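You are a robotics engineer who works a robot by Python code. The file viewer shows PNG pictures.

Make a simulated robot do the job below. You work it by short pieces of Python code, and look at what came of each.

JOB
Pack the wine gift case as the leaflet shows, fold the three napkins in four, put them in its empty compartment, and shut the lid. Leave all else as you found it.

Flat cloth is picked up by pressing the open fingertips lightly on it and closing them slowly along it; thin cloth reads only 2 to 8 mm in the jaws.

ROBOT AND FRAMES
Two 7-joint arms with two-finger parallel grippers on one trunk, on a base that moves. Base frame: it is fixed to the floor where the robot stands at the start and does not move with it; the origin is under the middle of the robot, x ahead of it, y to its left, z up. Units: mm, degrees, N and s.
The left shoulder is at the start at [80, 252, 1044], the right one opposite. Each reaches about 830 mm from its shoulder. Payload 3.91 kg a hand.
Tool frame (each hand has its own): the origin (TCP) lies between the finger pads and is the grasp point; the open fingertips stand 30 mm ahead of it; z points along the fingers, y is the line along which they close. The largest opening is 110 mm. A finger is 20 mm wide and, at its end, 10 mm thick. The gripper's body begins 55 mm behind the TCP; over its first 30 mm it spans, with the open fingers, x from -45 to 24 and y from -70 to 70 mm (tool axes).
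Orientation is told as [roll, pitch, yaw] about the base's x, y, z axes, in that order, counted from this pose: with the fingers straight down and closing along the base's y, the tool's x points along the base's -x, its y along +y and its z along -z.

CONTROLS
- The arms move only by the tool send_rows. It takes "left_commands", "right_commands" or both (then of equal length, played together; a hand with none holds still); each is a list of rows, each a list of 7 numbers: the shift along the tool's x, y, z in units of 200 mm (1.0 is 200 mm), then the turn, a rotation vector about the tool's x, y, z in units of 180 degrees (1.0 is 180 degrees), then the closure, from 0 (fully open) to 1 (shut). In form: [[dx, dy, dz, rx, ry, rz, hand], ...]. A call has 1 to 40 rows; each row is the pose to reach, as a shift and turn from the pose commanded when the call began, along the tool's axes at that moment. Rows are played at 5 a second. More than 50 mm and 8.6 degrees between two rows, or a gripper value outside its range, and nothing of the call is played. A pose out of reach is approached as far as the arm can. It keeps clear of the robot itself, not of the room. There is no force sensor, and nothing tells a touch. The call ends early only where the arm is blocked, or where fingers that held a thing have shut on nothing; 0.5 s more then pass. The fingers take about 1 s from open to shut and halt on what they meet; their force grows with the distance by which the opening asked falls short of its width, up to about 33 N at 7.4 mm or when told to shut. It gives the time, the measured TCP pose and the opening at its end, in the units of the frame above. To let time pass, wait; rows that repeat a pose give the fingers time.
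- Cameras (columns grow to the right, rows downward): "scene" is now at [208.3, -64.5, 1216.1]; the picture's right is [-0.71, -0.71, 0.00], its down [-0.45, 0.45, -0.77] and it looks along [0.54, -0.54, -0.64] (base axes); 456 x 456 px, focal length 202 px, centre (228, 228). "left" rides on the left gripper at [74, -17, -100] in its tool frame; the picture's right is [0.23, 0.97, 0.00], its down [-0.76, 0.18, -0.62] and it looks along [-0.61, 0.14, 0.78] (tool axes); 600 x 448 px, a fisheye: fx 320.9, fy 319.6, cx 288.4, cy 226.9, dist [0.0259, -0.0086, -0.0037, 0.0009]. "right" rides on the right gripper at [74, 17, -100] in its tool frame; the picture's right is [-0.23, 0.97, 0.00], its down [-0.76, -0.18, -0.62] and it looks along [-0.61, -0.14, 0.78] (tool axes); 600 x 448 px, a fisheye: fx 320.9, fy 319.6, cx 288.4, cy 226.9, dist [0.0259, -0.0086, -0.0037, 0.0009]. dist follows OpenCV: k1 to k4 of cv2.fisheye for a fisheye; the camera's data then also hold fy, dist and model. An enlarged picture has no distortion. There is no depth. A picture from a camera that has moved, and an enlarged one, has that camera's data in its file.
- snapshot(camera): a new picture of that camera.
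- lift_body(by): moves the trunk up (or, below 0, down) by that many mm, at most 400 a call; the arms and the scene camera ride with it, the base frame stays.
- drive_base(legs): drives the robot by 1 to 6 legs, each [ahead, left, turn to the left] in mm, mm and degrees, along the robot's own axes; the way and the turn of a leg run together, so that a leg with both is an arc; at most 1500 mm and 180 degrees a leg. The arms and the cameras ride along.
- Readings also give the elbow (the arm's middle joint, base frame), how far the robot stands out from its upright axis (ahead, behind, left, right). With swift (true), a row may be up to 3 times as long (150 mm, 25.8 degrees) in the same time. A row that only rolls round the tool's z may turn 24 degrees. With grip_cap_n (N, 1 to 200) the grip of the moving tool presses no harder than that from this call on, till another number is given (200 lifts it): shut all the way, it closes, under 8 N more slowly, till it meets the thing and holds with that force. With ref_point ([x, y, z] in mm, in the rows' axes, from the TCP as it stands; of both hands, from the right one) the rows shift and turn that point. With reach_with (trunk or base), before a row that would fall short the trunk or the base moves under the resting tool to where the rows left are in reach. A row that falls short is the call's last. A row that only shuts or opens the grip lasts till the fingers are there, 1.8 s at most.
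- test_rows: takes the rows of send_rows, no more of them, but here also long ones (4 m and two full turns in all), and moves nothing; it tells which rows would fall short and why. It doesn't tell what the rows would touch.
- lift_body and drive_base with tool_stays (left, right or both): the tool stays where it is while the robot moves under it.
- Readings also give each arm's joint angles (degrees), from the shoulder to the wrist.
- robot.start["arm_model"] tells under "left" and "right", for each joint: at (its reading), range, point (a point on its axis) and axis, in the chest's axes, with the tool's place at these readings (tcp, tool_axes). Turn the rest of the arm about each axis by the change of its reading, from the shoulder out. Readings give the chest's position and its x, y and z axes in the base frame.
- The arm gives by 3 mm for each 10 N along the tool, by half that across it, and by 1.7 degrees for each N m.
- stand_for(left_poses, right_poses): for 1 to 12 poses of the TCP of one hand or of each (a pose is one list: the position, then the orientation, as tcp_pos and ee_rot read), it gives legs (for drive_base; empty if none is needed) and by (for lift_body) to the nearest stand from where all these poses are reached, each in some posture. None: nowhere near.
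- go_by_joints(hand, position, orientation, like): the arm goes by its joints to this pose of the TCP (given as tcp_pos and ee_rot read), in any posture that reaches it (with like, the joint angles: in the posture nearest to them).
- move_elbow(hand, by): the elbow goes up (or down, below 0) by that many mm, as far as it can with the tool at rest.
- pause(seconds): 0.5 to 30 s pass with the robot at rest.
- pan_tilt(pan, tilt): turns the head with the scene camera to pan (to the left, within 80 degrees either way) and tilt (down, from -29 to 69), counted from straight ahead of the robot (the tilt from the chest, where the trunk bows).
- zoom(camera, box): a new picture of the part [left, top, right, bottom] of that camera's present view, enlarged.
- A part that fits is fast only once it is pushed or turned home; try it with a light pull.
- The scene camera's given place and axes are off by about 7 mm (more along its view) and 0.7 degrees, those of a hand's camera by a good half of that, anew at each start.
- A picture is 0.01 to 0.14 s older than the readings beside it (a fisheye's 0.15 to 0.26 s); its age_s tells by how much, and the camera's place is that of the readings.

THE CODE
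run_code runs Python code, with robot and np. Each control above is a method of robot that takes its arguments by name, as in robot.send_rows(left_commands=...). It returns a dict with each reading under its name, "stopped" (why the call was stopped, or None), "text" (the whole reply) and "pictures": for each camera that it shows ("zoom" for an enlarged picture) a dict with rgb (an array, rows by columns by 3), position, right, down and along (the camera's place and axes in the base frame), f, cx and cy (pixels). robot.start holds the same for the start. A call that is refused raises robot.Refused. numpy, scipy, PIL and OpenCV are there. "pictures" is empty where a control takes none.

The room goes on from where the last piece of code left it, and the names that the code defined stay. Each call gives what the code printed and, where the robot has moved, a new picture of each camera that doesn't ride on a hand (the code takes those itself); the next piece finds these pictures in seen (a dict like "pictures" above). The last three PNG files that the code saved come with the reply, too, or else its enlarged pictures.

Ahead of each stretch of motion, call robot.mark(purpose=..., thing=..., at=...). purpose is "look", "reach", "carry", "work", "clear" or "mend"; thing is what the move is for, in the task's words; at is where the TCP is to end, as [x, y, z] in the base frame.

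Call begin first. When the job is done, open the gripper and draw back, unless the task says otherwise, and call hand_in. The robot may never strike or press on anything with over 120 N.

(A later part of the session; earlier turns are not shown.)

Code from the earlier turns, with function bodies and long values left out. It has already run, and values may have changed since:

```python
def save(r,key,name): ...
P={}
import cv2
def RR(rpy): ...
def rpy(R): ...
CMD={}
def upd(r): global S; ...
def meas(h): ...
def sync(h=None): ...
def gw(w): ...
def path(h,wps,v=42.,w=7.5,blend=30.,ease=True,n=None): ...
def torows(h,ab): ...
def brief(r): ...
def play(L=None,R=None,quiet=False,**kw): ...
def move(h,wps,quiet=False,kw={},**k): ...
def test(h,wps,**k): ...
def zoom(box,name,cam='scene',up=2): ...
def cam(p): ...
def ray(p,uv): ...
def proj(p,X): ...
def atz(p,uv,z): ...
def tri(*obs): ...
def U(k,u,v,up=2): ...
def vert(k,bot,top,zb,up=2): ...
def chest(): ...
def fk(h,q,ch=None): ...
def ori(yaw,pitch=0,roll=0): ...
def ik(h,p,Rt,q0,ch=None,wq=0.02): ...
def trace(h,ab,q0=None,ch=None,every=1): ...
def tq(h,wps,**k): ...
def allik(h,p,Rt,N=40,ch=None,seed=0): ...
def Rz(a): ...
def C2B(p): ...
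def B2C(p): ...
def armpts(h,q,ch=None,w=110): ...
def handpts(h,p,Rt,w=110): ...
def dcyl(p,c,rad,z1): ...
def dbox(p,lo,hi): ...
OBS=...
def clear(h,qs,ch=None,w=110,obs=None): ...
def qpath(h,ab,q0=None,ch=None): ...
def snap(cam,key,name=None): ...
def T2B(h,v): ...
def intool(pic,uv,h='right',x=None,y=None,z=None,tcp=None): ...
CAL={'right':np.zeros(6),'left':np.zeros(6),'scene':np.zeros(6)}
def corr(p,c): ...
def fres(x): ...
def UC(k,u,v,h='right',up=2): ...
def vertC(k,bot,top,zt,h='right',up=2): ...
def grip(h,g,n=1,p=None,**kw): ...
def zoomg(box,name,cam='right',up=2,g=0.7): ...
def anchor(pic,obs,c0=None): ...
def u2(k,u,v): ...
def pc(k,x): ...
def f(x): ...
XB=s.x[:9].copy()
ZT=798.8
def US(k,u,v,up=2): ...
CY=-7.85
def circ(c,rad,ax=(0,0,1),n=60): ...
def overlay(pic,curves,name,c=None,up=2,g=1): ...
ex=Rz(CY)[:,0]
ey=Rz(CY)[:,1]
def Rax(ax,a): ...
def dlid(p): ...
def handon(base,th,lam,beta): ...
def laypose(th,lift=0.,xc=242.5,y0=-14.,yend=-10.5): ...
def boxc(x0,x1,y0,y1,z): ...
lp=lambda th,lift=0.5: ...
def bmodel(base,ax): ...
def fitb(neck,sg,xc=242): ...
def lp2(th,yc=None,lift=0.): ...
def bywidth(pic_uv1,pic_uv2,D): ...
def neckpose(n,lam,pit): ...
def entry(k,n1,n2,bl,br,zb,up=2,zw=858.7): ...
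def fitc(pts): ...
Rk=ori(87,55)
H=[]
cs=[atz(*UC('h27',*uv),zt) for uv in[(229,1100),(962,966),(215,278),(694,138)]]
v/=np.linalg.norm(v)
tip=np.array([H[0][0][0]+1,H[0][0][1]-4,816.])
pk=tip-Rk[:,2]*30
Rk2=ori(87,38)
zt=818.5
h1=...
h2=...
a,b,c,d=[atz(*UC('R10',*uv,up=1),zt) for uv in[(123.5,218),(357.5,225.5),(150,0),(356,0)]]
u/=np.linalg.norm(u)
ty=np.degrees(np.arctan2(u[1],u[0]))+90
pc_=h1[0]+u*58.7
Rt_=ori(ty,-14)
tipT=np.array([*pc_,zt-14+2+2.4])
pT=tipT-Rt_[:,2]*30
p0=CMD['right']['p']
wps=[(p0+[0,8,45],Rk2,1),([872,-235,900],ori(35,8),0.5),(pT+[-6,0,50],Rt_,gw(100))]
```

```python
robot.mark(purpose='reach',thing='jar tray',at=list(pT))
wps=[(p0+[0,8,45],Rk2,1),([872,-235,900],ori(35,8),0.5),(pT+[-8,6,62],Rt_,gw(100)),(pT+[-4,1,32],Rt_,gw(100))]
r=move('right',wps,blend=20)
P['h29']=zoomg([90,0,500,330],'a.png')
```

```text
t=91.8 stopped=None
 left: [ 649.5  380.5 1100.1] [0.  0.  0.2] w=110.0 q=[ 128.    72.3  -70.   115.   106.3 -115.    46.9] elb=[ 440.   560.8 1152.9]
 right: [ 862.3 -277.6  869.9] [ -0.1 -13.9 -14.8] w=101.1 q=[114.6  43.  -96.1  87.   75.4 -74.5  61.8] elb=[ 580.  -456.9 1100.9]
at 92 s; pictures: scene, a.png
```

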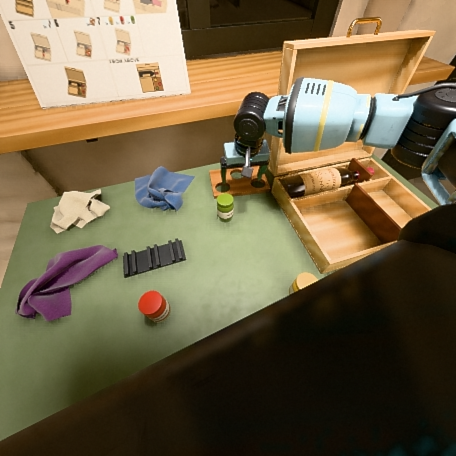

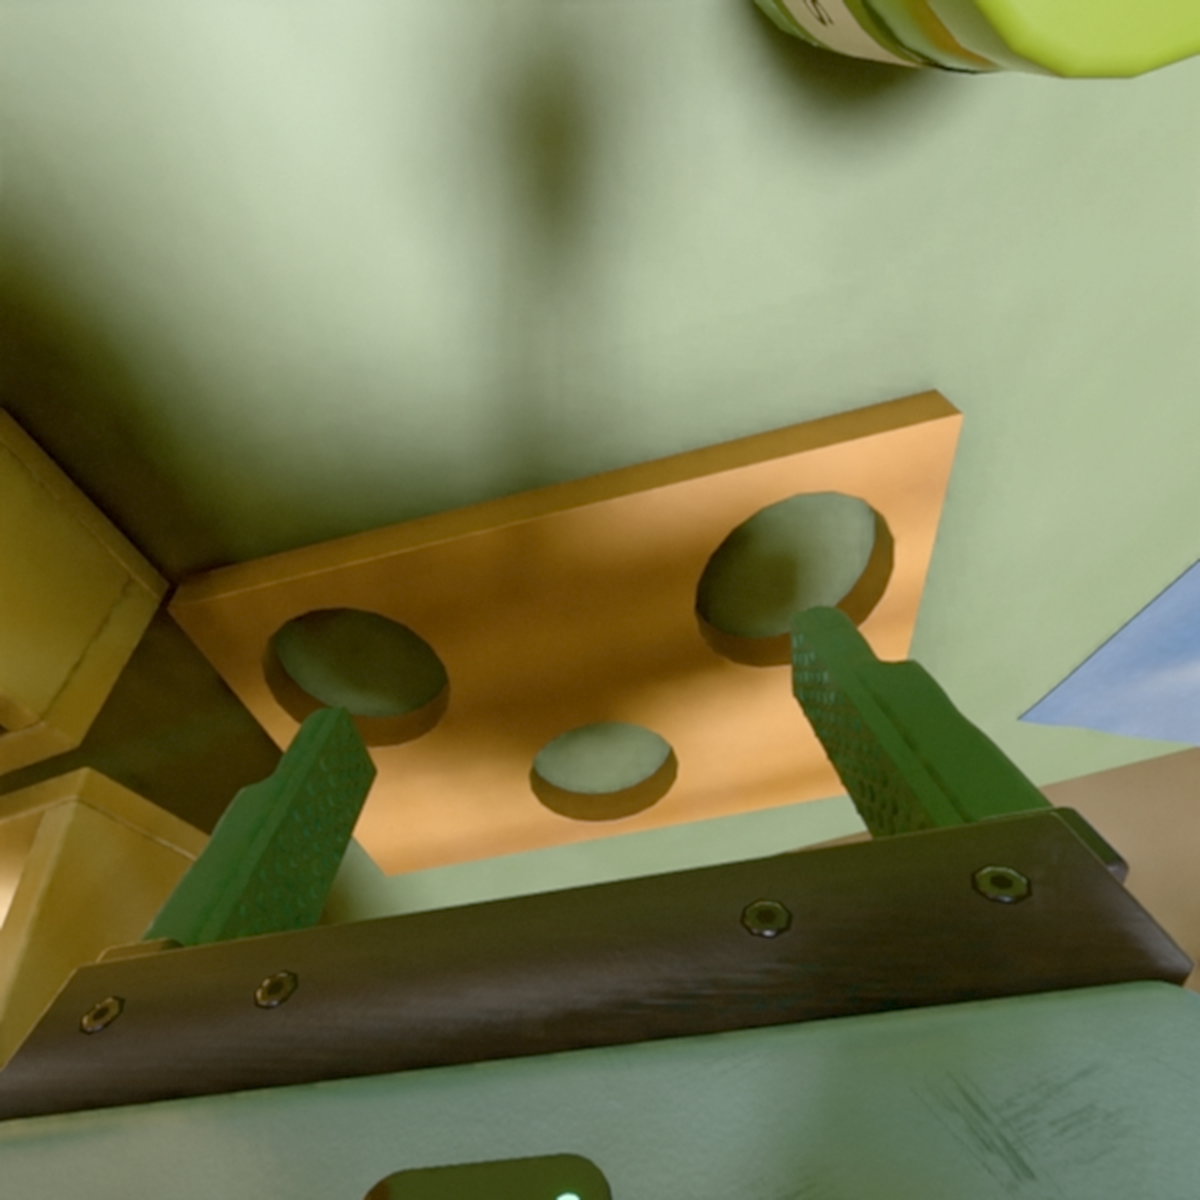

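```python
for zt in(812,815,818):
    a,b,c=[atz(*UC('h29',*uv),zt) for uv in[(963,413),(167,607),(385,875)]]; print(zt,a,b,c,np.linalg.norm(a-b),np.linalg.norm(c-b))
    h1=fitc(np.array([atz(*UC('h29',*uv),zt) for uv in[(694,605),(720,545),(790,496),(850,493),(893,545),(880,600),(770,667),(720,650)]]))
    h3=fitc(np.array([atz(*UC('h29',*uv),zt) for uv in[(262,660),(285,618),(350,607),(410,630),(450,690),(430,730),(380,746),(285,710)]]))
    print('   ',h1,h3,np.linalg.norm(h1[0]-h3[0]),(h1[0]+h3[0])/2)
print(vertC('h29',(935,390),(963,413),815))
```

```text
812 [ 864.  -183.1  812. ] [ 817.5 -361.3  812. ] [ 939.8 -395.9  812. ] 184.1899660577917 127.08570436952269
    (array([ 888.5, -223.4]), np.float64(24.58881361363247)) (array([ 859., -338.]), np.float64(25.04603225438109)) 118.3428805172407 [ 873.7 -280.7]
815 [ 862.1 -184.2  815. ] [ 816.5 -358.7  815. ] [ 936.3 -392.5  815. ] 180.3094578498354 124.4082668875857
    (array([ 886.1, -223.6]), np.float64(24.070777289016995)) (array([ 857.2, -335.8]), np.float64(24.518363262323636)) 115.84963656356757 [ 871.6 -279.7]
818 [ 860.2 -185.4  818. ] [ 815.6 -356.1  818. ] [ 932.8 -389.1  818. ] 176.42894964187914 121.73082940564879
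    (array([ 883.7, -223.9]), np.float64(23.552740964370035)) (array([ 855.4, -333.7]), np.float64(23.990694270235057)) 113.35639260990587 [ 869.5 -278.8]
(array([ 862.4, -184.7,  801.9]), array([ 862.1, -184.2,  815. ]))
at 92 s; pictures: none, as the robot has not moved
```

```python
Rt_=ori(-14.5,-14); tipT=np.array([873.2,-280.3,804.8]); pT=tipT-Rt_[:,2]*30
ab=path('right',[(pT,Rt_,gw(98))],v=16)+[(pT,Rt_,1)]
r=play(R=ab); G_tr=meas('right')
P['h30']=zoomg([90,0,500,330],'a.png',up=1)
if 66<r['right_grip_width']<76:
    robot.mark(purpose='carry',thing='jar tray',at=list(C2B([99,-246,40])))
    r=move('right',[(pT+[3,6,12],Rt_,1),(pT+[5,32,24],Rt_,1),(pT+[-5,36,105],Rt_,1)],v=22,blend=12)
    P['h31']=zoomg([90,0,500,330],'b.png',up=1)
```

```text
t=94.1 stopped=None
 left: [ 649.6  380.5 1100. ] [0.  0.  0.2] w=110.0 q=[ 128.1   72.3  -69.9  115.   106.4 -115.1   46.9] elb=[ 440.9  561.  1152. ]
 right: [ 866.5 -278.   834.2] [ -0.1 -13.8 -14.3] w=66.4 q=[112.2  41.6 -98.3  84.1  74.3 -70.3  61.1] elb=[ 584. -450. 1088.]
t=96.2 stopped=None
 left: [ 649.7  380.4 1100. ] [0.  0.  0.2] w=110.0 q=[ 128.2   72.3  -69.9  114.9  106.4 -115.1   47. ] elb=[ 440.9  561.  1152. ]
 right: [ 861.8 -242.4  938.9] [  0.  -13.8 -14.5] w=66.4 q=[121.5  39.8 -94.1  88.5  80.1 -81.9  64.2] elb=[ 592.1 -441.9 1133.1]
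at 96 s; pictures: scene, a.png, b.png
```

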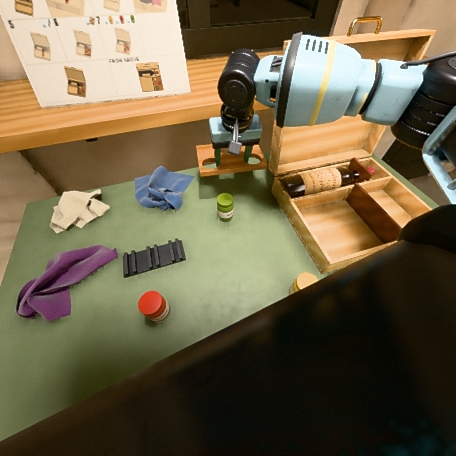

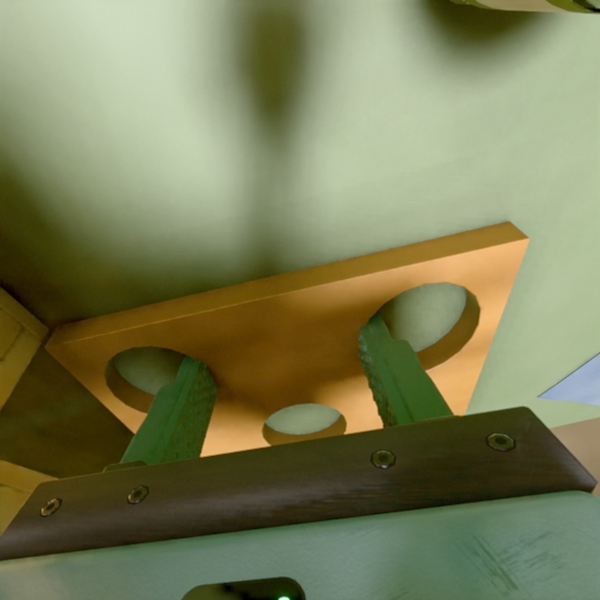

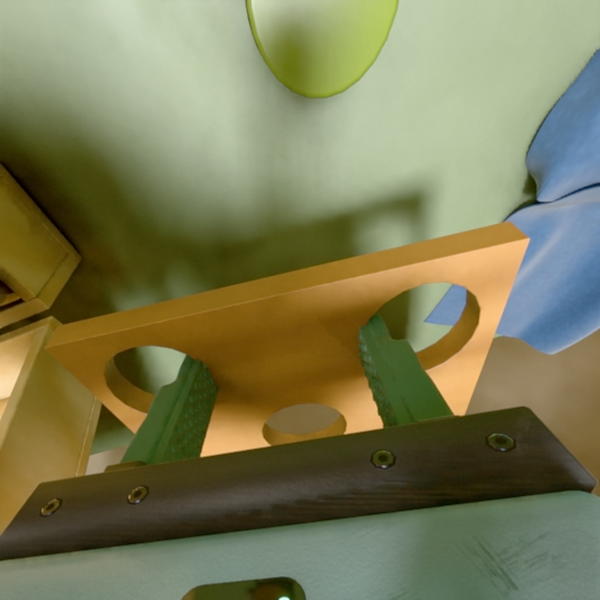

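```python
p,Rt=meas('right'); zt=813.5+p[2]-834.2
a,b=[atz(*UC('h31',*uv,up=1),zt) for uv in[(529,238),(46,345)]]; print(a,b,np.linalg.norm(a-b),np.degrees(np.arctan2(-(a-b)[0],(a-b)[1])))
Rlev=Rz(rpy(Rt)[2]); edge=Rlev.T@((a+b)/2-p); print('edge middle from TCP',edge)
dyaw=np.degrees(np.arctan2(-(a-b)[0],(a-b)[1]))-rpy(Rt)[2]
Rp=ori(CY-90-dyaw,-14)
pP=C2B([99.5,-214.6,0])-Rz(CY-90-dyaw)@[edge[0],edge[1],0]; pP[2]=858.7+14+7-edge[2]; print(pP,B2C(pP))
wps=[([750,-290,965],ori(-35,-14),1),([630,-480,965],ori(-85,-14),1),(pP+[0,0,38],Rp,1),(pP,Rp,1)]
ab=path('right',wps,blend=30); clear('right',qpath('right',ab),w=66); t=tq('right',wps+[(pP-[0,0,60],Rp,1)],blend=30); print(t)
from itertools import product
tc=[Rt.T@(x-p) for x in(a,b,a+Rlev@[122,0,0],b+Rlev@[122,0,0])]
print(min(dlid(q[0]+q[1]@c) for q in ab for c in tc))
```

```text
[ 858.  -147.9  918.2] [ 811.9 -324.1  918.2] 182.17353551118768 -14.67260043815871
edge middle from TCP [-27.6  -0.6 -20.7]
[ 588.7 -574.6  900.4] [ 100.1 -242.2  101.6]
{'lid': (35, 'body', 1), 'case': (9, 'finger', 14), 'yellow': (186, 'cam', 6), 'red': (274, 'cam', 1), 'green': (60, 'finger', 1), 'table': (69, 'finger', 14)}
every row is in reach
2.242548985381127
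at 96 s; pictures: scene
```

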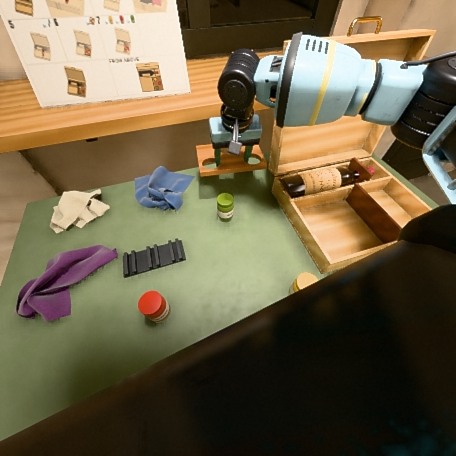

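```python
wps=[([725,-245,962],ori(-25,-14),1),([625,-440,965],ori(-78,-14),1),(pP+[0,0,38],Rp,1),(pP,Rp,1)]
ab=path('right',wps,blend=30); m=min(dlid(q[0]+q[1]@c) for q in ab for c in tc); t=tq('right',wps,blend=30); print(m,t)
if m>20 and 'every row' in t:
    r=move('right',wps,blend=30)
    snap('right','R11','b.png')
    P['h32']=zoomg([40,20,560,300],'a.png')
    P['e19']=zoom([330,150,440,260],'c.png')
```

```text
4.9840899219234736 every row is in reach
at 96 s; pictures: scene
```

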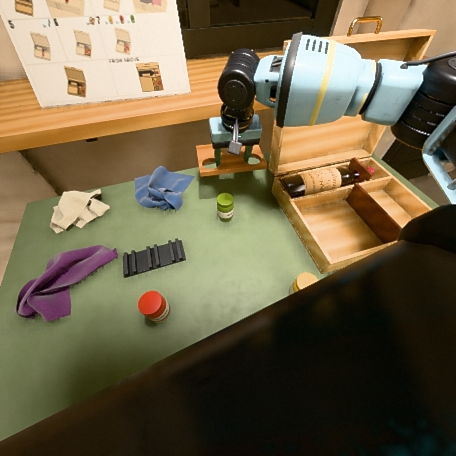

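```python
wps=[([815,-215,952],ori(-12,-14),1),([715,-215,965],ori(-20,-14),1),([620,-430,965],ori(-78,-14),1),(pP+[0,0,38],Rp,1),(pP,Rp,1)]
ab=path('right',wps,blend=40); ms=[min(dlid(q[0]+q[1]@c) for c in tc) for q in ab]; t=tq('right',wps,blend=40); print(np.round(ms),t)
if min(ms)>18 and 'every row' in t:
    r=move('right',wps,blend=40)
    snap('right','R11','b.png')
    P['h32']=zoomg([40,20,560,300],'a.png')
    P['e19']=zoom([330,150,440,260],'c.png')
```

```text
[ 50.  43.  36.  43.  68.  97.  91.  52.  37.  60.  90.  97. 103. 106. 110. 111. 109. 108.] every row is in reach
t=100.3 stopped=None
 left: [ 649.6  380.4 1100. ] [0.  0.  0.2] w=110.0 q=[ 128.4   72.2  -69.7  114.8  106.6 -115.4   47. ] elb=[ 441.2  561.  1151. ]
 right: [ 589.9 -574.8  899.9] [ -0.2 -14.  -97.6] w=66.4 q=[121.1  99.3 -98.4 115.1  74.4 -90.8 114.2] elb=[ 293.9 -585.1 1113. ]
at 100 s; pictures: scene, b.png, a.png, c.png
```

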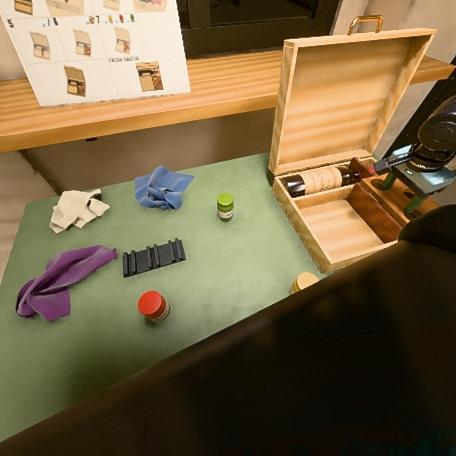

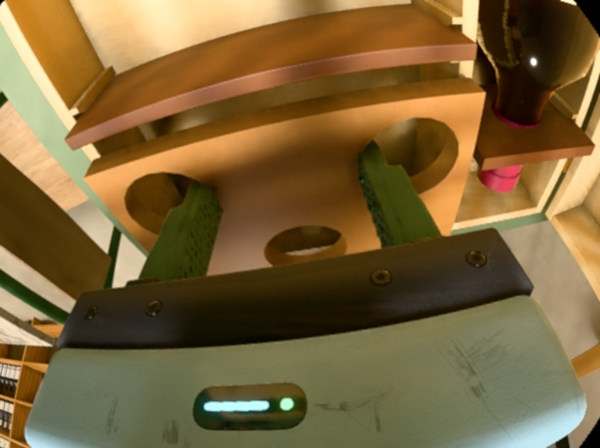

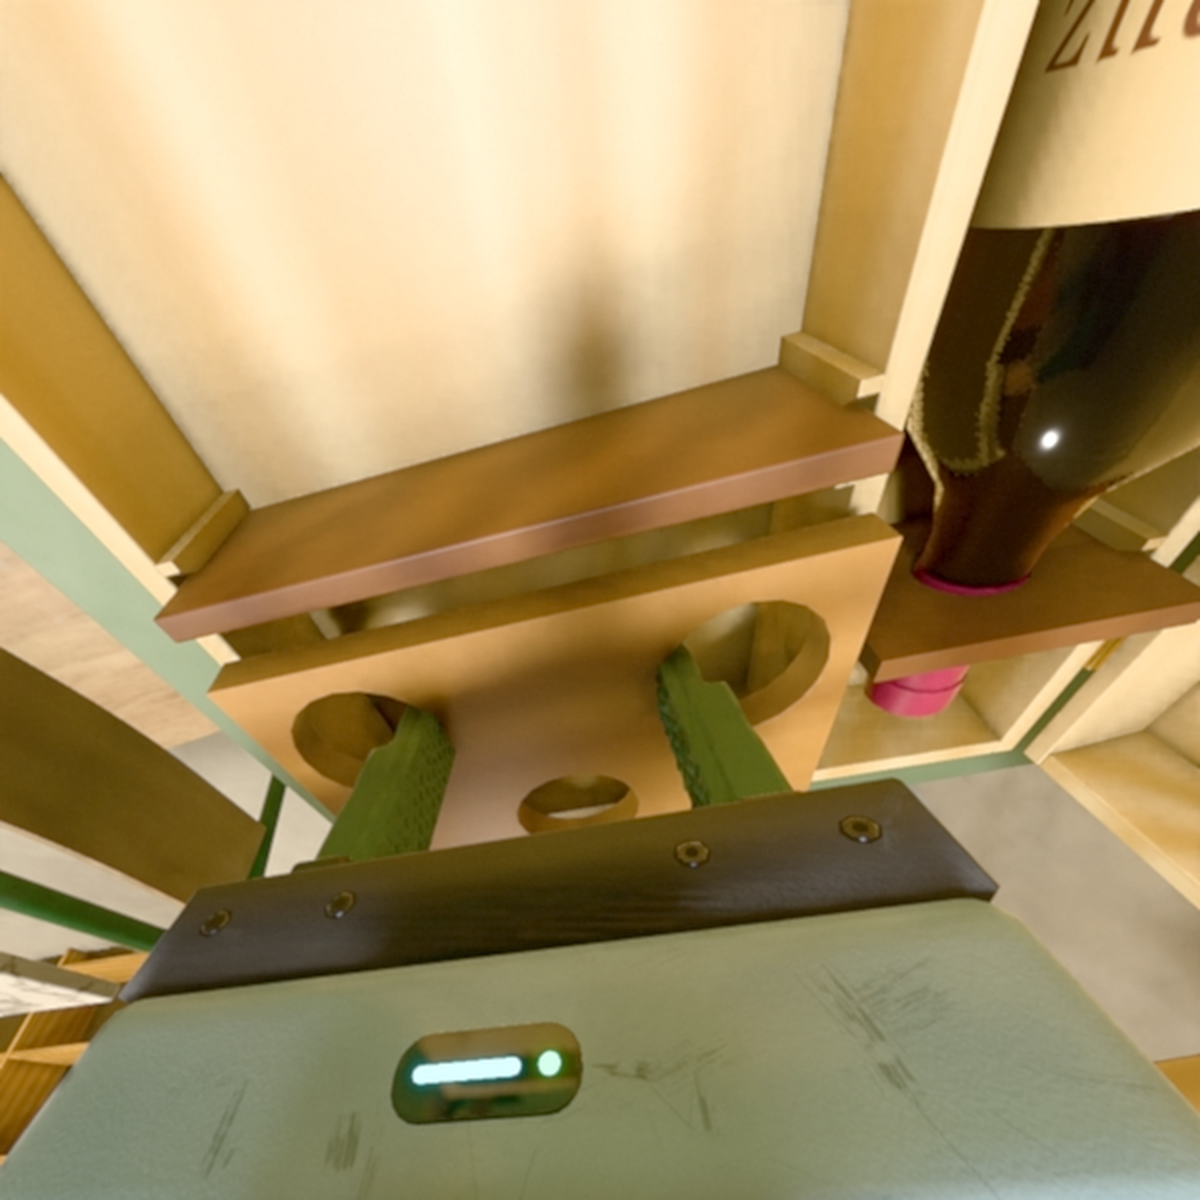

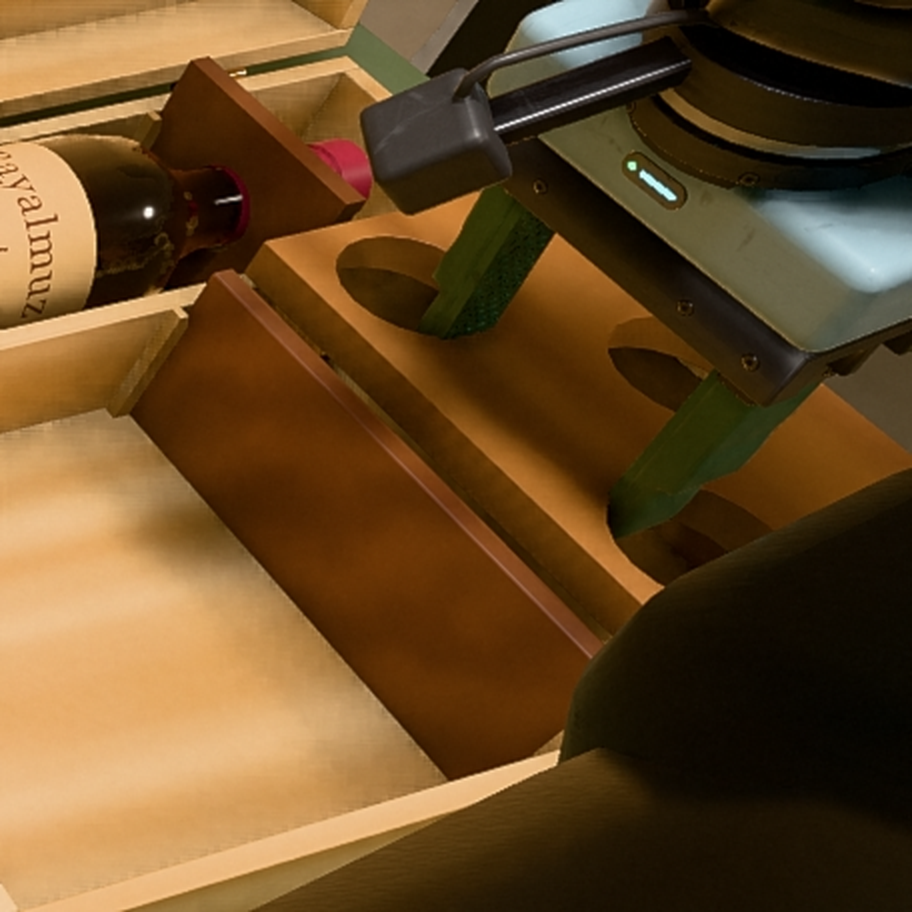

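```python
p,Rt=meas('right'); zt=813.5+p[2]-834.2
print('tray top',[B2C(atz(*UC('h32',*uv),zt)) for uv in[(903,537),(207,692)]],'bottom',[B2C(atz(*UC('h32',*uv),zt-13)) for uv in[(874,513),(223,665)]],B2C(vertC('h32',(874,513),(903,537),zt)[0]))
for zw in(854,856.5,859):
    print(zw,'div top',[B2C(atz(*UC('h32',*uv),zw+14.5)) for uv in[(155,617),(178,642),(904,432),(895,470)]])
    w=[B2C(atz(*UC('h32',*uv),zw)) for uv in[(0,391),(157,565),(218,633),(243,660),(885,373),(994,0),(850,505)]]; print('   walls',w)
    print('   ribs',[B2C(atz(*UC('h32',*uv),zw)) for uv in[(172,562),(181,574),(861,380),(856,398),(835,487),(853,487)]],'right wall',B2C(atz(*UC('h32',812,769),zw)),B2C(atz(*UC('h32',998,740),zw)))
```

```text
tray top [array([ 192. , -214. ,   80.4]), array([   8.6, -214.5,   80.4])] bottom [array([ 191.5, -214.1,   67.4]), array([   7.6, -215.2,   67.4])] [ 191.7 -214.3   67.1]
854 div top [array([   4.5, -195.8,   69.7]), array([   3.9, -203.9,   69.7]), array([ 191. , -196.1,   69.7]), array([ 191.8, -203.7,   69.7])]
   walls [array([   4.9, -150.1,   55.2]), array([   4.3, -188.9,   55.2]), array([   3.9, -211.4,   55.2]), array([   3.9, -222.2,   55.2]), array([ 191.6, -189.1,   55.2]), array([ 192.6, -145.3,   55.2]), array([ 191.9, -217.4,   55.2])]
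   ribs [array([   8.9, -189.1,   55.2]), array([   8.4, -192.6,   55.2]), array([ 186.6, -189.3,   55.2]), array([ 186.5, -192.5,   55.2]), array([ 186.7, -211.6,   55.2]), array([ 191.4, -212.7,   55.2])] right wall [ 208.4 -340.1   55.2] [ 287.9 -341.1   55.2]
856.5 div top [array([   7. , -194.8,   72.2]), array([   6.3, -202.7,   72.2]), array([ 189.5, -195. ,   72.2]), array([ 190.2, -202.4,   72.2])]
   walls [array([   7.1, -150. ,   57.7]), array([   6.5, -188.1,   57.7]), array([   6.1, -210.1,   57.7]), array([   6.1, -220.7,   57.7]), array([ 190.2, -188.3,   57.7]), array([ 191.2, -145.3,   57.7]), array([ 190.5, -216. ,   57.7])]
   ribs [array([  11. , -188.3,   57.7]), array([  10.5, -191.7,   57.7]), array([ 185.3, -188.4,   57.7]), array([ 185.2, -191.6,   57.7]), array([ 185.4, -210.4,   57.7]), array([ 190. , -211.4,   57.7])] right wall [ 206.6 -336.3   57.7] [ 284.6 -337.3   57.7]
859 div top [array([   9.4, -193.7,   74.7]), array([   8.8, -201.4,   74.7]), array([ 187.9, -193.9,   74.7]), array([ 188.6, -201.2,   74.7])]
   walls [array([   9.2, -149.9,   60.2]), array([   8.7, -187.2,   60.2]), array([   8.2, -208.9,   60.2]), array([   8.3, -219.2,   60.2]), array([ 188.8, -187.5,   60.2]), array([ 189.8, -145.3,   60.2]), array([ 189.1, -214.6,   60.2])]
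   ribs [array([  13. , -187.5,   60.2]), array([  12.6, -190.8,   60.2]), array([ 184. , -187.6,   60.2]), array([ 183.9, -190.7,   60.2]), array([ 184. , -209.1,   60.2]), array([ 188.6, -210.2,   60.2])] right wall [ 204.9 -332.6   60.2] [ 281.4 -333.6   60.2]
at 100 s; pictures: none, as the robot has not moved
```

```python
Rp=Rz(-0.25)@Rp
p=CMD['right']['p']-1.7*ex+1.4*ey
r=play(R=[(p+[0,0,-dz],Rp,1) for dz in(3,7,11,16)])
P['h33']=zoomg([40,20,560,300],'a.png')
```

```text
t=101.5 stopped=None
 left: [ 649.7  380.3 1100. ] [0.  0.  0.2] w=110.0 q=[ 128.3   72.2  -69.7  114.8  106.6 -115.4   47. ] elb=[ 441.2  561.  1151. ]
 right: [ 588.1 -573.5  884.5] [ -0.1 -14.  -97.6] w=66.4 q=[119.4  99.2 -99.8 115.3  73.4 -88.1 115.1] elb=[ 293.9 -585.1 1113. ]
at 102 s; pictures: scene, a.png
```

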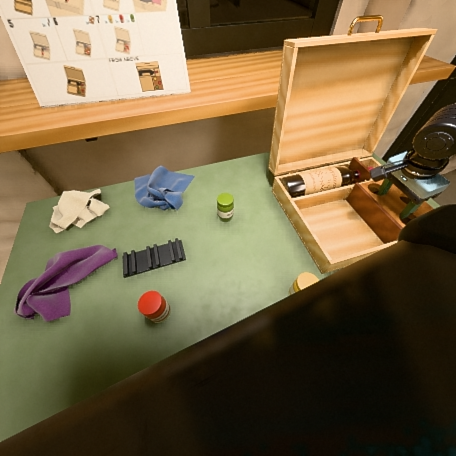

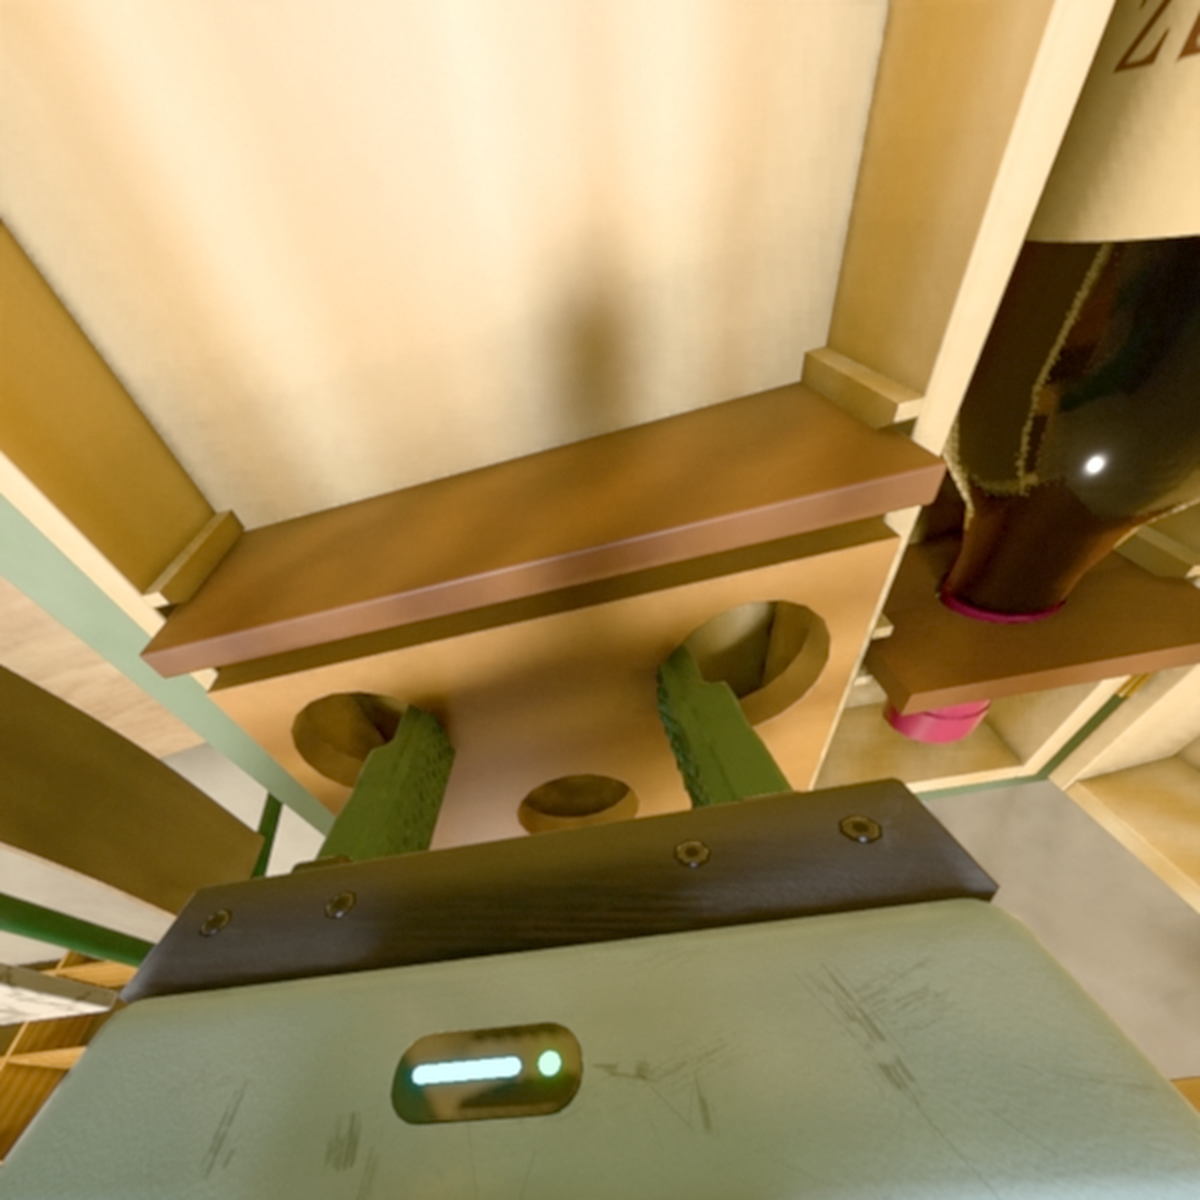

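```python
p=CMD['right']['p']
r=move('right',[(p+[0,0,-47.5],Rp,1)],v=11)
P['h34']=zoomg([40,20,560,300],'a.png',up=1)
P['e20']=zoom([330,150,440,260],'c.png')
```

```text
t=103.0 stopped=None
 left: [ 649.   381.1 1100.4] [-0.1  0.   0.1] w=110.0 q=[ 128.3   72.2  -69.7  114.8  106.5 -115.4   47. ] elb=[ 441.2  561.  1151. ]
 right: [ 588.1 -573.2  840.7] [  0.4 -14.1 -97.7] w=66.4 q=[ 114.7   97.5 -103.6  113.5   70.3  -79.9  117.6] elb=[ 302.9 -586.2 1111.9]
off cmd right [ 0.9 -0.2  3.8]
at 103 s; pictures: scene, a.png, c.png
```

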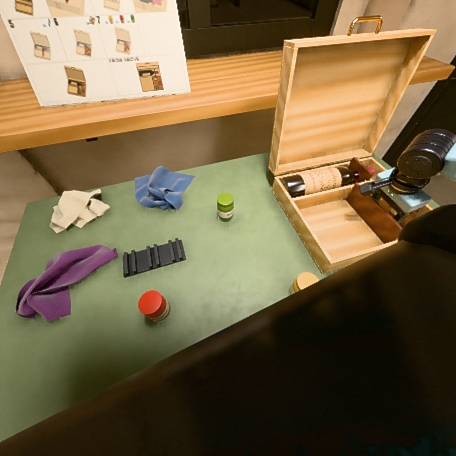

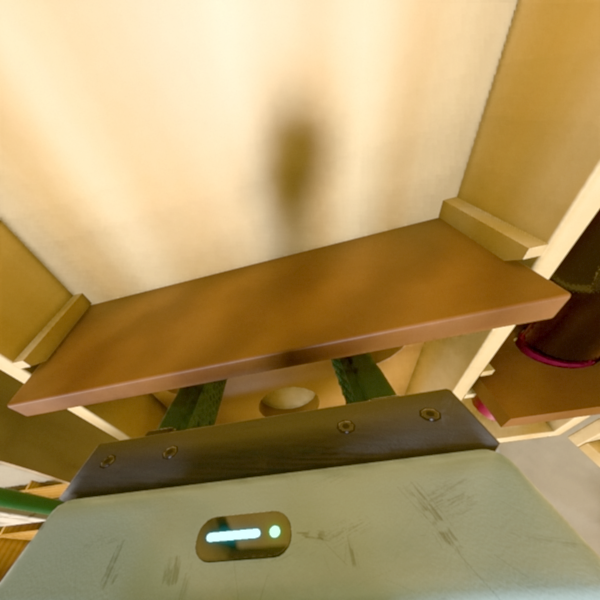

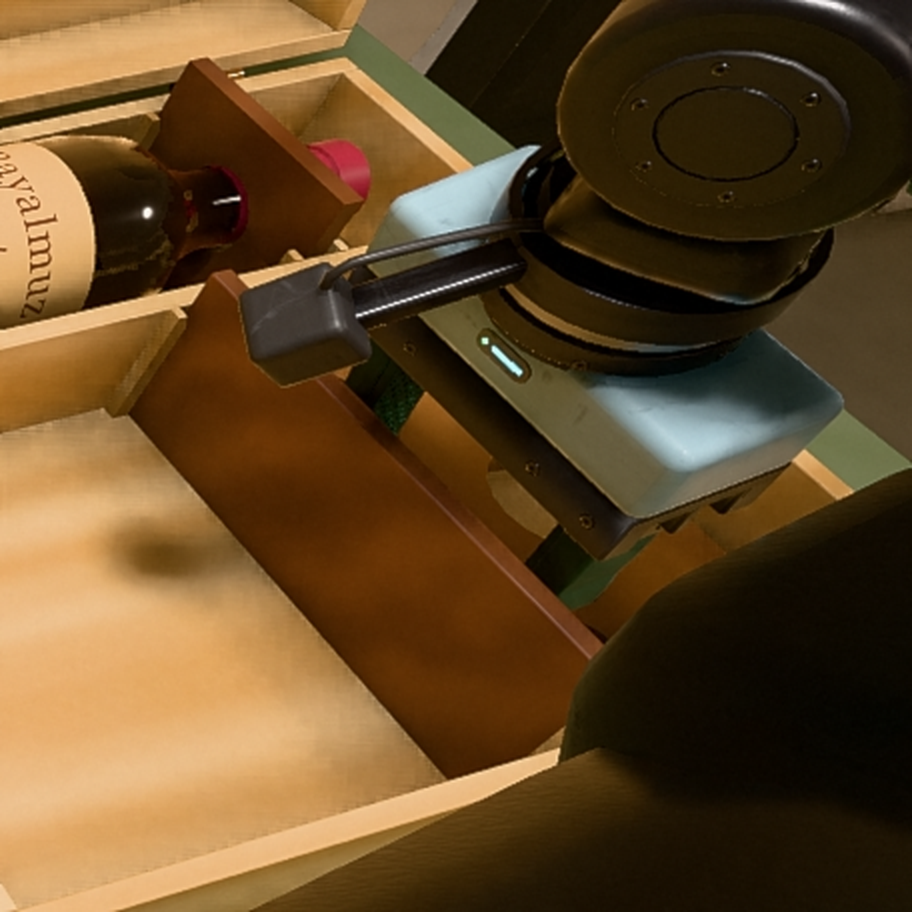

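```python
TRAYP=meas('right')
jy=tri(US('d3',101,768),(pc('r7',XB),(356.5,325)),(pc('r5',XB),(67.5,339)),(corr(P['R1'],CAL['right']),(189,21)))[0]; print('yellow',jy, atz(*US('d3',101,768),ZT+76))
s5=robot.snapshot(camera='scene')['pictures']['scene']
print('red',tri((pc('r1',XB),(148.5,365)),(pc('r6',XB),(175.5,362)),(corr(P['R1'],CAL['right']),(548,50)),(corr(s5,CAL['scene']),(151.5,302.5))))
print('green',tri(US('e17',184,571),(pc('r7',XB),(116,123)),(corr(P['R1'],CAL['right']),(347,234))))
c=CMD['right']; p=c['p']
for pit in(5,15):
    Rj=ori(-8,pit); pj=np.array([jy[0],jy[1],ZT+76-20])-Rj[:,2]*30
    wps=[(p+[0,8,90],Rp,gw(90)),([560,-400,985],ori(-40,0),gw(80)),(pj+[0,0,60],Rj,gw(72)),(pj,Rj,gw(72))]
    print(pit,tq('right',wps,blend=30)); trace('right',path('right',wps),every=50)
```

```text
yellow [ 508.7 -241.7  870.5] [ 506.1 -239.1  874.8]
red (array([603. ,  53. , 870.3]), array([1.8, 1.6, 2.3, 2.4]))
green (array([ 786. , -185.2,  873. ]), array([0.7, 0.6, 1.3]))
5 right hand would fall short: row 13, 14, 15, 16, 17, 18 (row 13: joint 4 at its end (1 is at the shoulder); short by 16.0 mm and 3.0 degrees; the last pose is in reach with the trunk moved by 100.0 mm; with reach_with the robot looks for a place from which the rows are in reach)
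0 [ 587.2 -571.2  857. ] [  0.  -14.  -97.9] q [ 116.   98. -102.  114.   72.  -83.  117.] e0.0 elb [ 299. -585. 1113.] wr [ 594. -526. 1041.]
17 [ 511.3 -242.   884.7] [-0.  5. -8.] q [ 157.   49. -147.  144.   97.  -57.   85.] e29.3 elb [ 514. -490. 1244.] wr [ 568. -243. 1067.]
15 right hand would fall short: row 14, 15, 16, 17, 18 (row 14: joint 4 at its end (1 is at the shoulder); short by 11.0 mm and 2.0 degrees; the last pose is in reach with the trunk moved by 50.0 mm; with reach_with the robot looks for a place from which the rows are in reach)
0 [ 587.2 -571.2  857.5] [  0.  -14.  -97.9] q [ 116.   98. -102.  115.   72.  -83.  117.] e0.0 elb [ 299. -585. 1113.] wr [ 594. -526. 1042.]
17 [ 516.4 -242.7  883.8] [ 0. 15. -8.] q [ 119.   66. -104.  144.   95.  -83.   85.] e1.9 elb [ 481. -542. 1114.] wr [ 568. -250. 1067.]
at 103 s; pictures: scene
```

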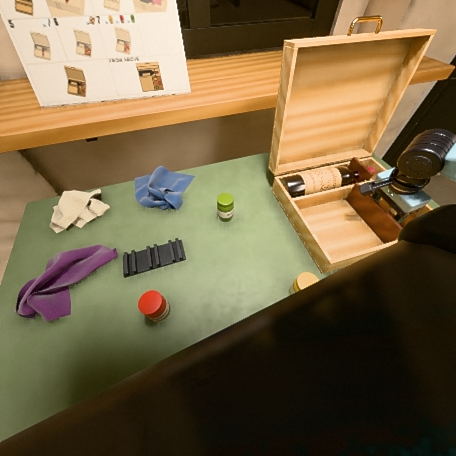

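```python
ZJ=872
Rj=ori(-8,25); pj=np.array([508,-241,ZJ-17])-Rj[:,2]*30
wps=[(p+[0,6,90],Rp,gw(90)),([600,-420,975],ori(-40,12),gw(80)),(pj+[10,-5,60],Rj,gw(72)),(pj+[6,0,32],Rj,gw(72))]
t=tq('right',wps+[(pj,Rj,gw(72))],blend=30); print(t)
if 'every row' in t:
    robot.mark(purpose='clear',thing='jar tray',at=list(p+[0,6,90]))
    grip('right',gw(88),p=p+[0.5,0,3.5],quiet=True)
    robot.mark(purpose='reach',thing='yellow jar',at=list(pj))
    r=move('right',wps,blend=30)
    P['h35']=zoomg([160,20,420,280],'a.png',up=1)
    P['e21']=zoom([330,150,440,260],'c.png')
```

```text
every row is in reach
t=107.7 stopped=None
 left: [ 649.7  380.3 1100. ] [0.  0.  0.1] w=110.0 q=[ 127.9   72.3  -70.   115.   106.3 -115.    46.9] elb=[ 439.9  560.9 1153. ]
 right: [ 526.7 -242.8  913.9] [ 0.  25.1 -8.2] w=72.2 q=[119.3  64.1 -99.  137.  109.3 -88.4  79.7] elb=[ 488.9 -537.8 1119.9]
at 108 s; pictures: scene, a.png, c.png
```

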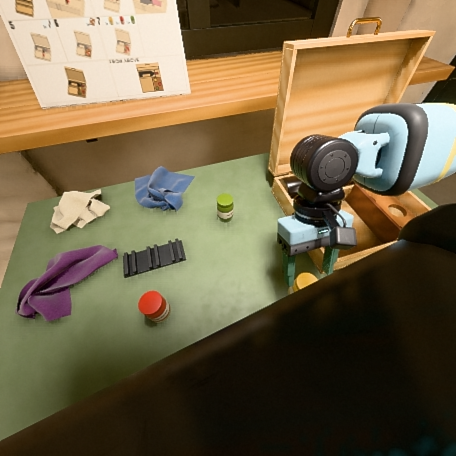

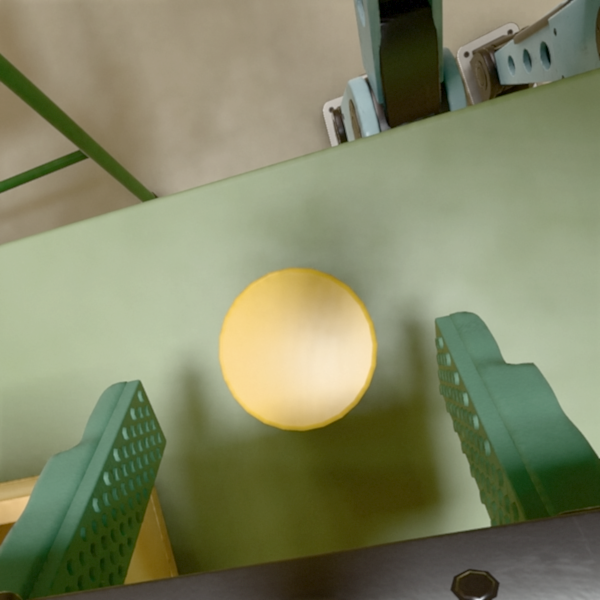

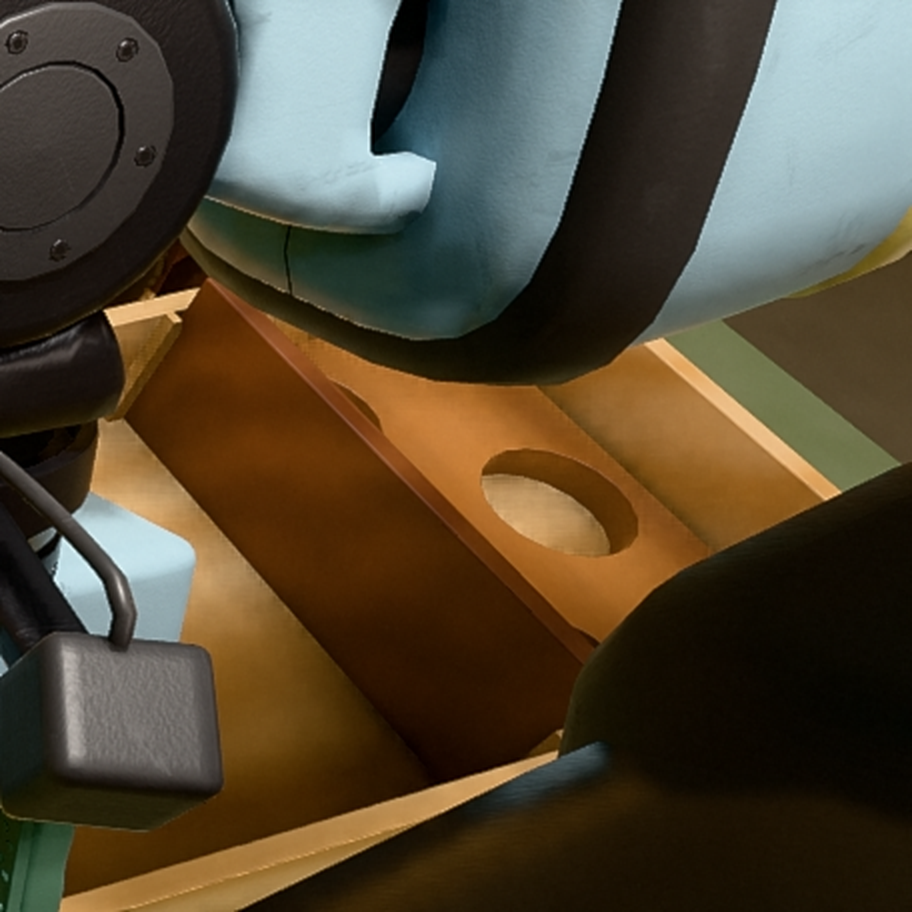

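```python
def colorcircle(pic,seed,z,h='right',tol=None,mask=None):
    cnts,_=cv2.findContours(mask.astype('uint8'),cv2.RETR_EXTERNAL,cv2.CHAIN_APPROX_NONE)
    c=[k for k in cnts if cv2.pointPolygonTest(k,seed,False)>=0][0][:,0,:]+0.5
    q=corr(pic,CAL[h]); return fitc(np.array([atz(q,uv,z) for uv in c[::5]]))
im=P['h35']['rgb'].astype(int)
cj=colorcircle(P['h35'],(298,350),ZJ,mask=(im[...,0]>im[...,1]+8)); print(cj)
pj=np.array([cj[0][0],cj[0][1],ZJ-17])-Rj[:,2]*30+[-2,0,0]
ab=path('right',[(pj,Rj,gw(62))],v=16)+[(pj,Rj,1)]
r=play(R=ab); G_j=meas('right')
P['h36']=zoomg([160,20,420,280],'a.png',up=1)
HY=C2B([157.3,-246,0]); HR=C2B([98.6,-302.6,0]); HG=C2B([39.8,-246,0])
if 38<r['right_grip_width']<48:
    off=pj-np.array([*cj[0],ZT])
    robot.mark(purpose='carry',thing='yellow jar',at=list(HY+off+[0,0,7.5]))
    wps=[(pj+[6,0,70],Rj,1),(pj+[50,-90,100],Rj,1),(HY+off+[-12,70,100],Rj,1),(HY+off+[-35,-25,90],Rj,1)]
    t=tq('right',wps,blend=30); print(t)
```

```text
(array([ 506.9, -238.2]), np.float64(21.849277259935874))
t=109.8 stopped=None
 left: [ 649.6  380.4 1100. ] [0.  0.  0.1] w=110.0 q=[ 128.    72.3  -69.9  115.   106.3 -115.    46.9] elb=[ 440.8  561.1 1152. ]
 right: [ 518.2 -240.2  882. ] [ 0.1 25.1 -7.7] w=44.0 q=[ 116.8   63.5 -103.2  137.6  103.8  -84.5   79.7] elb=[ 491.9 -536.  1109.2]
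every row is in reach
at 110 s; pictures: scene, a.png
```

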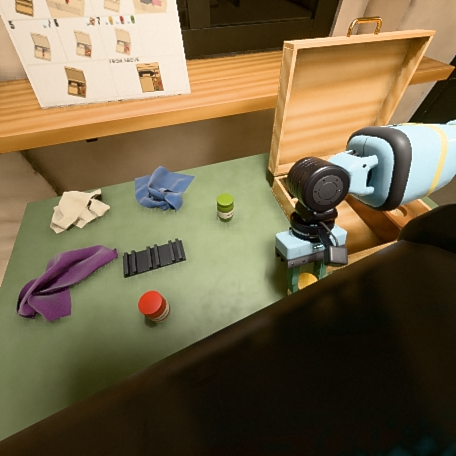

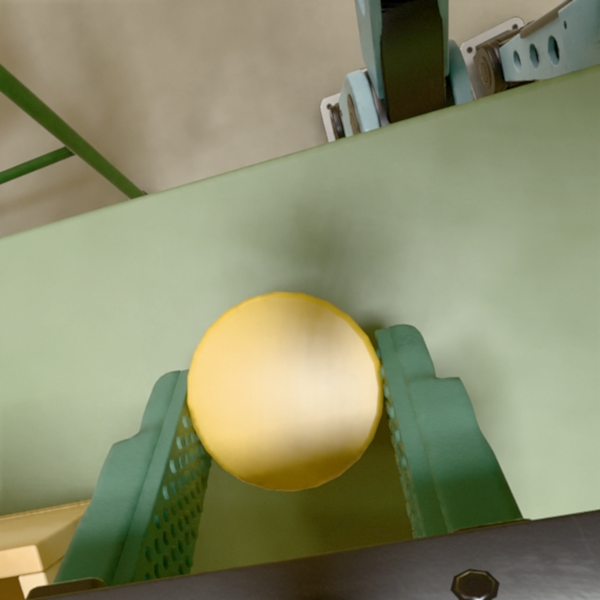

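```python
pY=HY+off+[0,0,7.5]
wps=[(pj+[6,0,70],Rj,1),(pj+[50,-90,102],Rj,1),(pY+[0,0,97],Rj,1),(pY+[0,0,26],Rj,1)]
r=move('right',wps,blend=22)
P['h37']=zoomg([120,0,420,300],'a.png')
```

```text
t=113.1 stopped=None
 left: [ 649.7  380.4 1099.9] [0.  0.  0.1] w=110.0 q=[ 127.8   72.4  -70.   115.   106.2 -114.9   46.9] elb=[ 440.   560.8 1153.1]
 right: [ 656.2 -587.8  916. ] [ 0.2 25.  -7.9] w=44.0 q=[ 132.2   74.3 -115.    74.7   99.9 -104.9    7.1] elb=[ 432.9 -565.  1138. ]
at 113 s; pictures: scene, a.png
```

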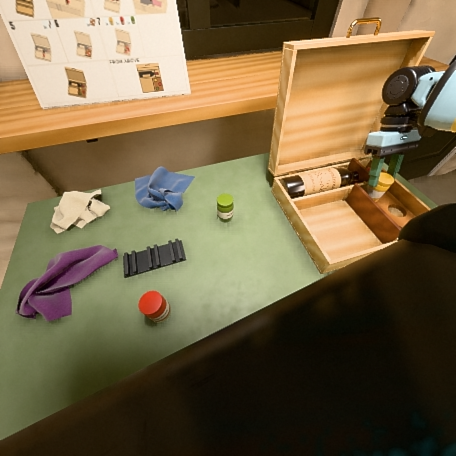

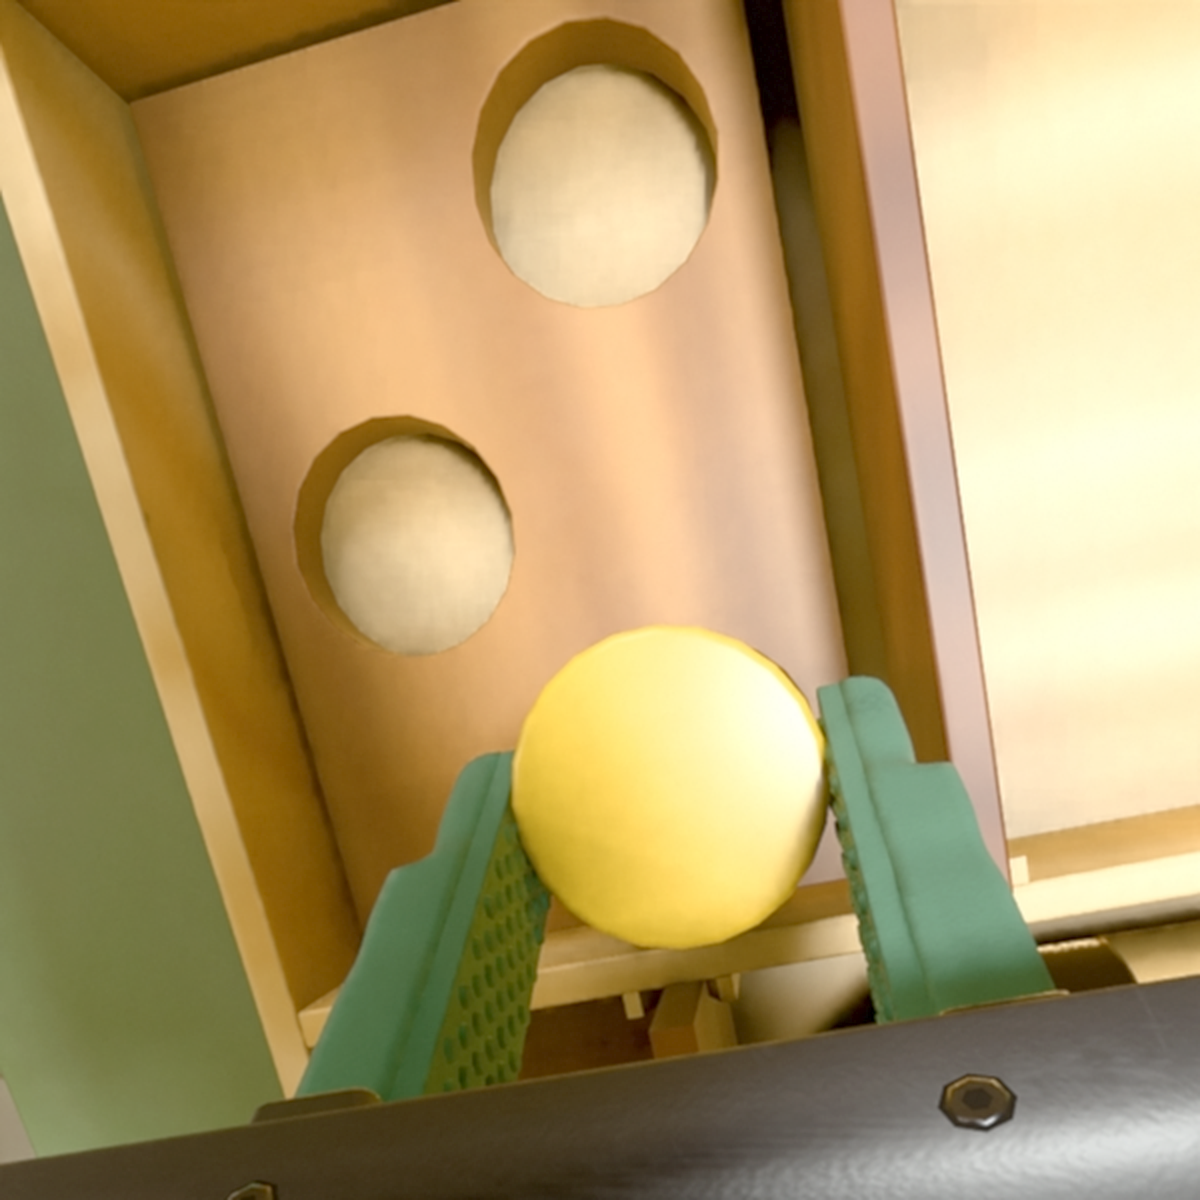

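```python
def hole(k,pts,z): return fitc(np.array([atz(*UC(k,*uv),z) for uv in pts]))
gp=[(472,165),(500,72),(545,28),(600,17),(680,55),(718,150),(690,255),(600,307),(520,280)]
rp=[(293,530),(320,450),(400,415),(480,452),(515,540),(485,622),(420,656),(340,620)]
jp=[(511,790),(560,672),(670,625),(780,668),(830,785),(785,902),(675,948),(555,900)]
for z in(817,820,823):
    g_,r_=hole('h37',gp,z),hole('h37',rp,z); print(z,B2C([*g_[0],z]),g_[1],B2C([*r_[0],z]),r_[1],np.linalg.norm(g_[0]-r_[0]),[B2C(atz(*UC('h37',*uv),z)) for uv in[(743,0),(849,675),(130,102),(358,925),(540,934),(845,879)]])
zj=ZJ+916-882; j_=hole('h37',jp,zj); print(B2C([*j_[0],zj]),j_[1])
```

```text
817 [  38.3 -246.3   18.2] 25.150899958779004 [  96.9 -303.6   18.2] 24.971035538673405 81.97798585551833 [array([  18.5, -211.9,   18.2]), array([ 146.1, -212.7,   18.2]), array([   3.9, -337.4,   18.2]), array([ 180.2, -339.3,   18.2]), array([ 190.7, -295. ,   18.2]), array([ 191. , -221.1,   18.2])]
820 [  39.8 -246.    21.2] 24.815787370139038 [  97.6 -302.6   21.2] 24.638319477832912 80.88570466091326 [array([  20.2, -212.2,   21.2]), array([ 146.1, -212.9,   21.2]), array([   5.8, -335.9,   21.2]), array([ 179.8, -337.8,   21.2]), array([ 190.1, -294.2,   21.2]), array([ 190.4, -221.2,   21.2])]
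823 [  41.2 -245.8   24.2] 24.480674781482715 [  98.3 -301.6   24.2] 24.305603417002096 79.79342346630874 [array([  22. , -212.4,   24.2]), array([ 146.1, -213.1,   24.2]), array([   7.7, -334.5,   24.2]), array([ 179.4, -336.3,   24.2]), array([ 189.6, -293.3,   24.2]), array([ 189.9, -221.3,   24.2])]
[ 157.4 -246.3  107.2] 22.41409557718004
at 113 s; pictures: none, as the robot has not moved
```

```python
p=CMD['right']['p']-0.3*ey
r=move('right',[(p+[0,0,-27.5],Rj,1)],v=9)
HR=C2B([97.8,-302.6,0]); HG=C2B([39.8,-246,0])
p=CMD['right']['p']
del OBS['yellow']
for pit,rol in[(0,0),(10,0),(5,10)]:
    Rj2=ori(-8,pit,rol); pj=np.array([603,53,ZJ-17])-Rj2[:,2]*30
    wps=[(p+[0,0,65],Rj,gw(58)),([660,-380,985],ori(-8,12),gw(64)),([650,-60,975],Rj2,gw(70)),(pj+[0,0,55],Rj2,gw(70)),(pj,Rj2,gw(70))]
    print(pit,rol,tq('right',wps,blend=30))
```

```text
t=114.4 stopped=None
 left: [ 649.1  381.  1100. ] [-0.1  0.   0.1] w=110.0 q=[ 127.8   72.4  -70.   115.   106.2 -114.8   46.9] elb=[ 440.   560.8 1153.1]
 right: [ 656.4 -588.5  892.5] [ 0.  25.4 -7.9] w=44.0 q=[ 128.5   73.4 -115.    73.3  100.2 -101.7    6.3] elb=[ 439.  -562.9 1131. ]
off cmd right [ 1.1 -0.3  4.3]
0 0 every row is in reach
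10 0 every row is in reach
5 10 every row is in reach
at 114 s; pictures: scene
```

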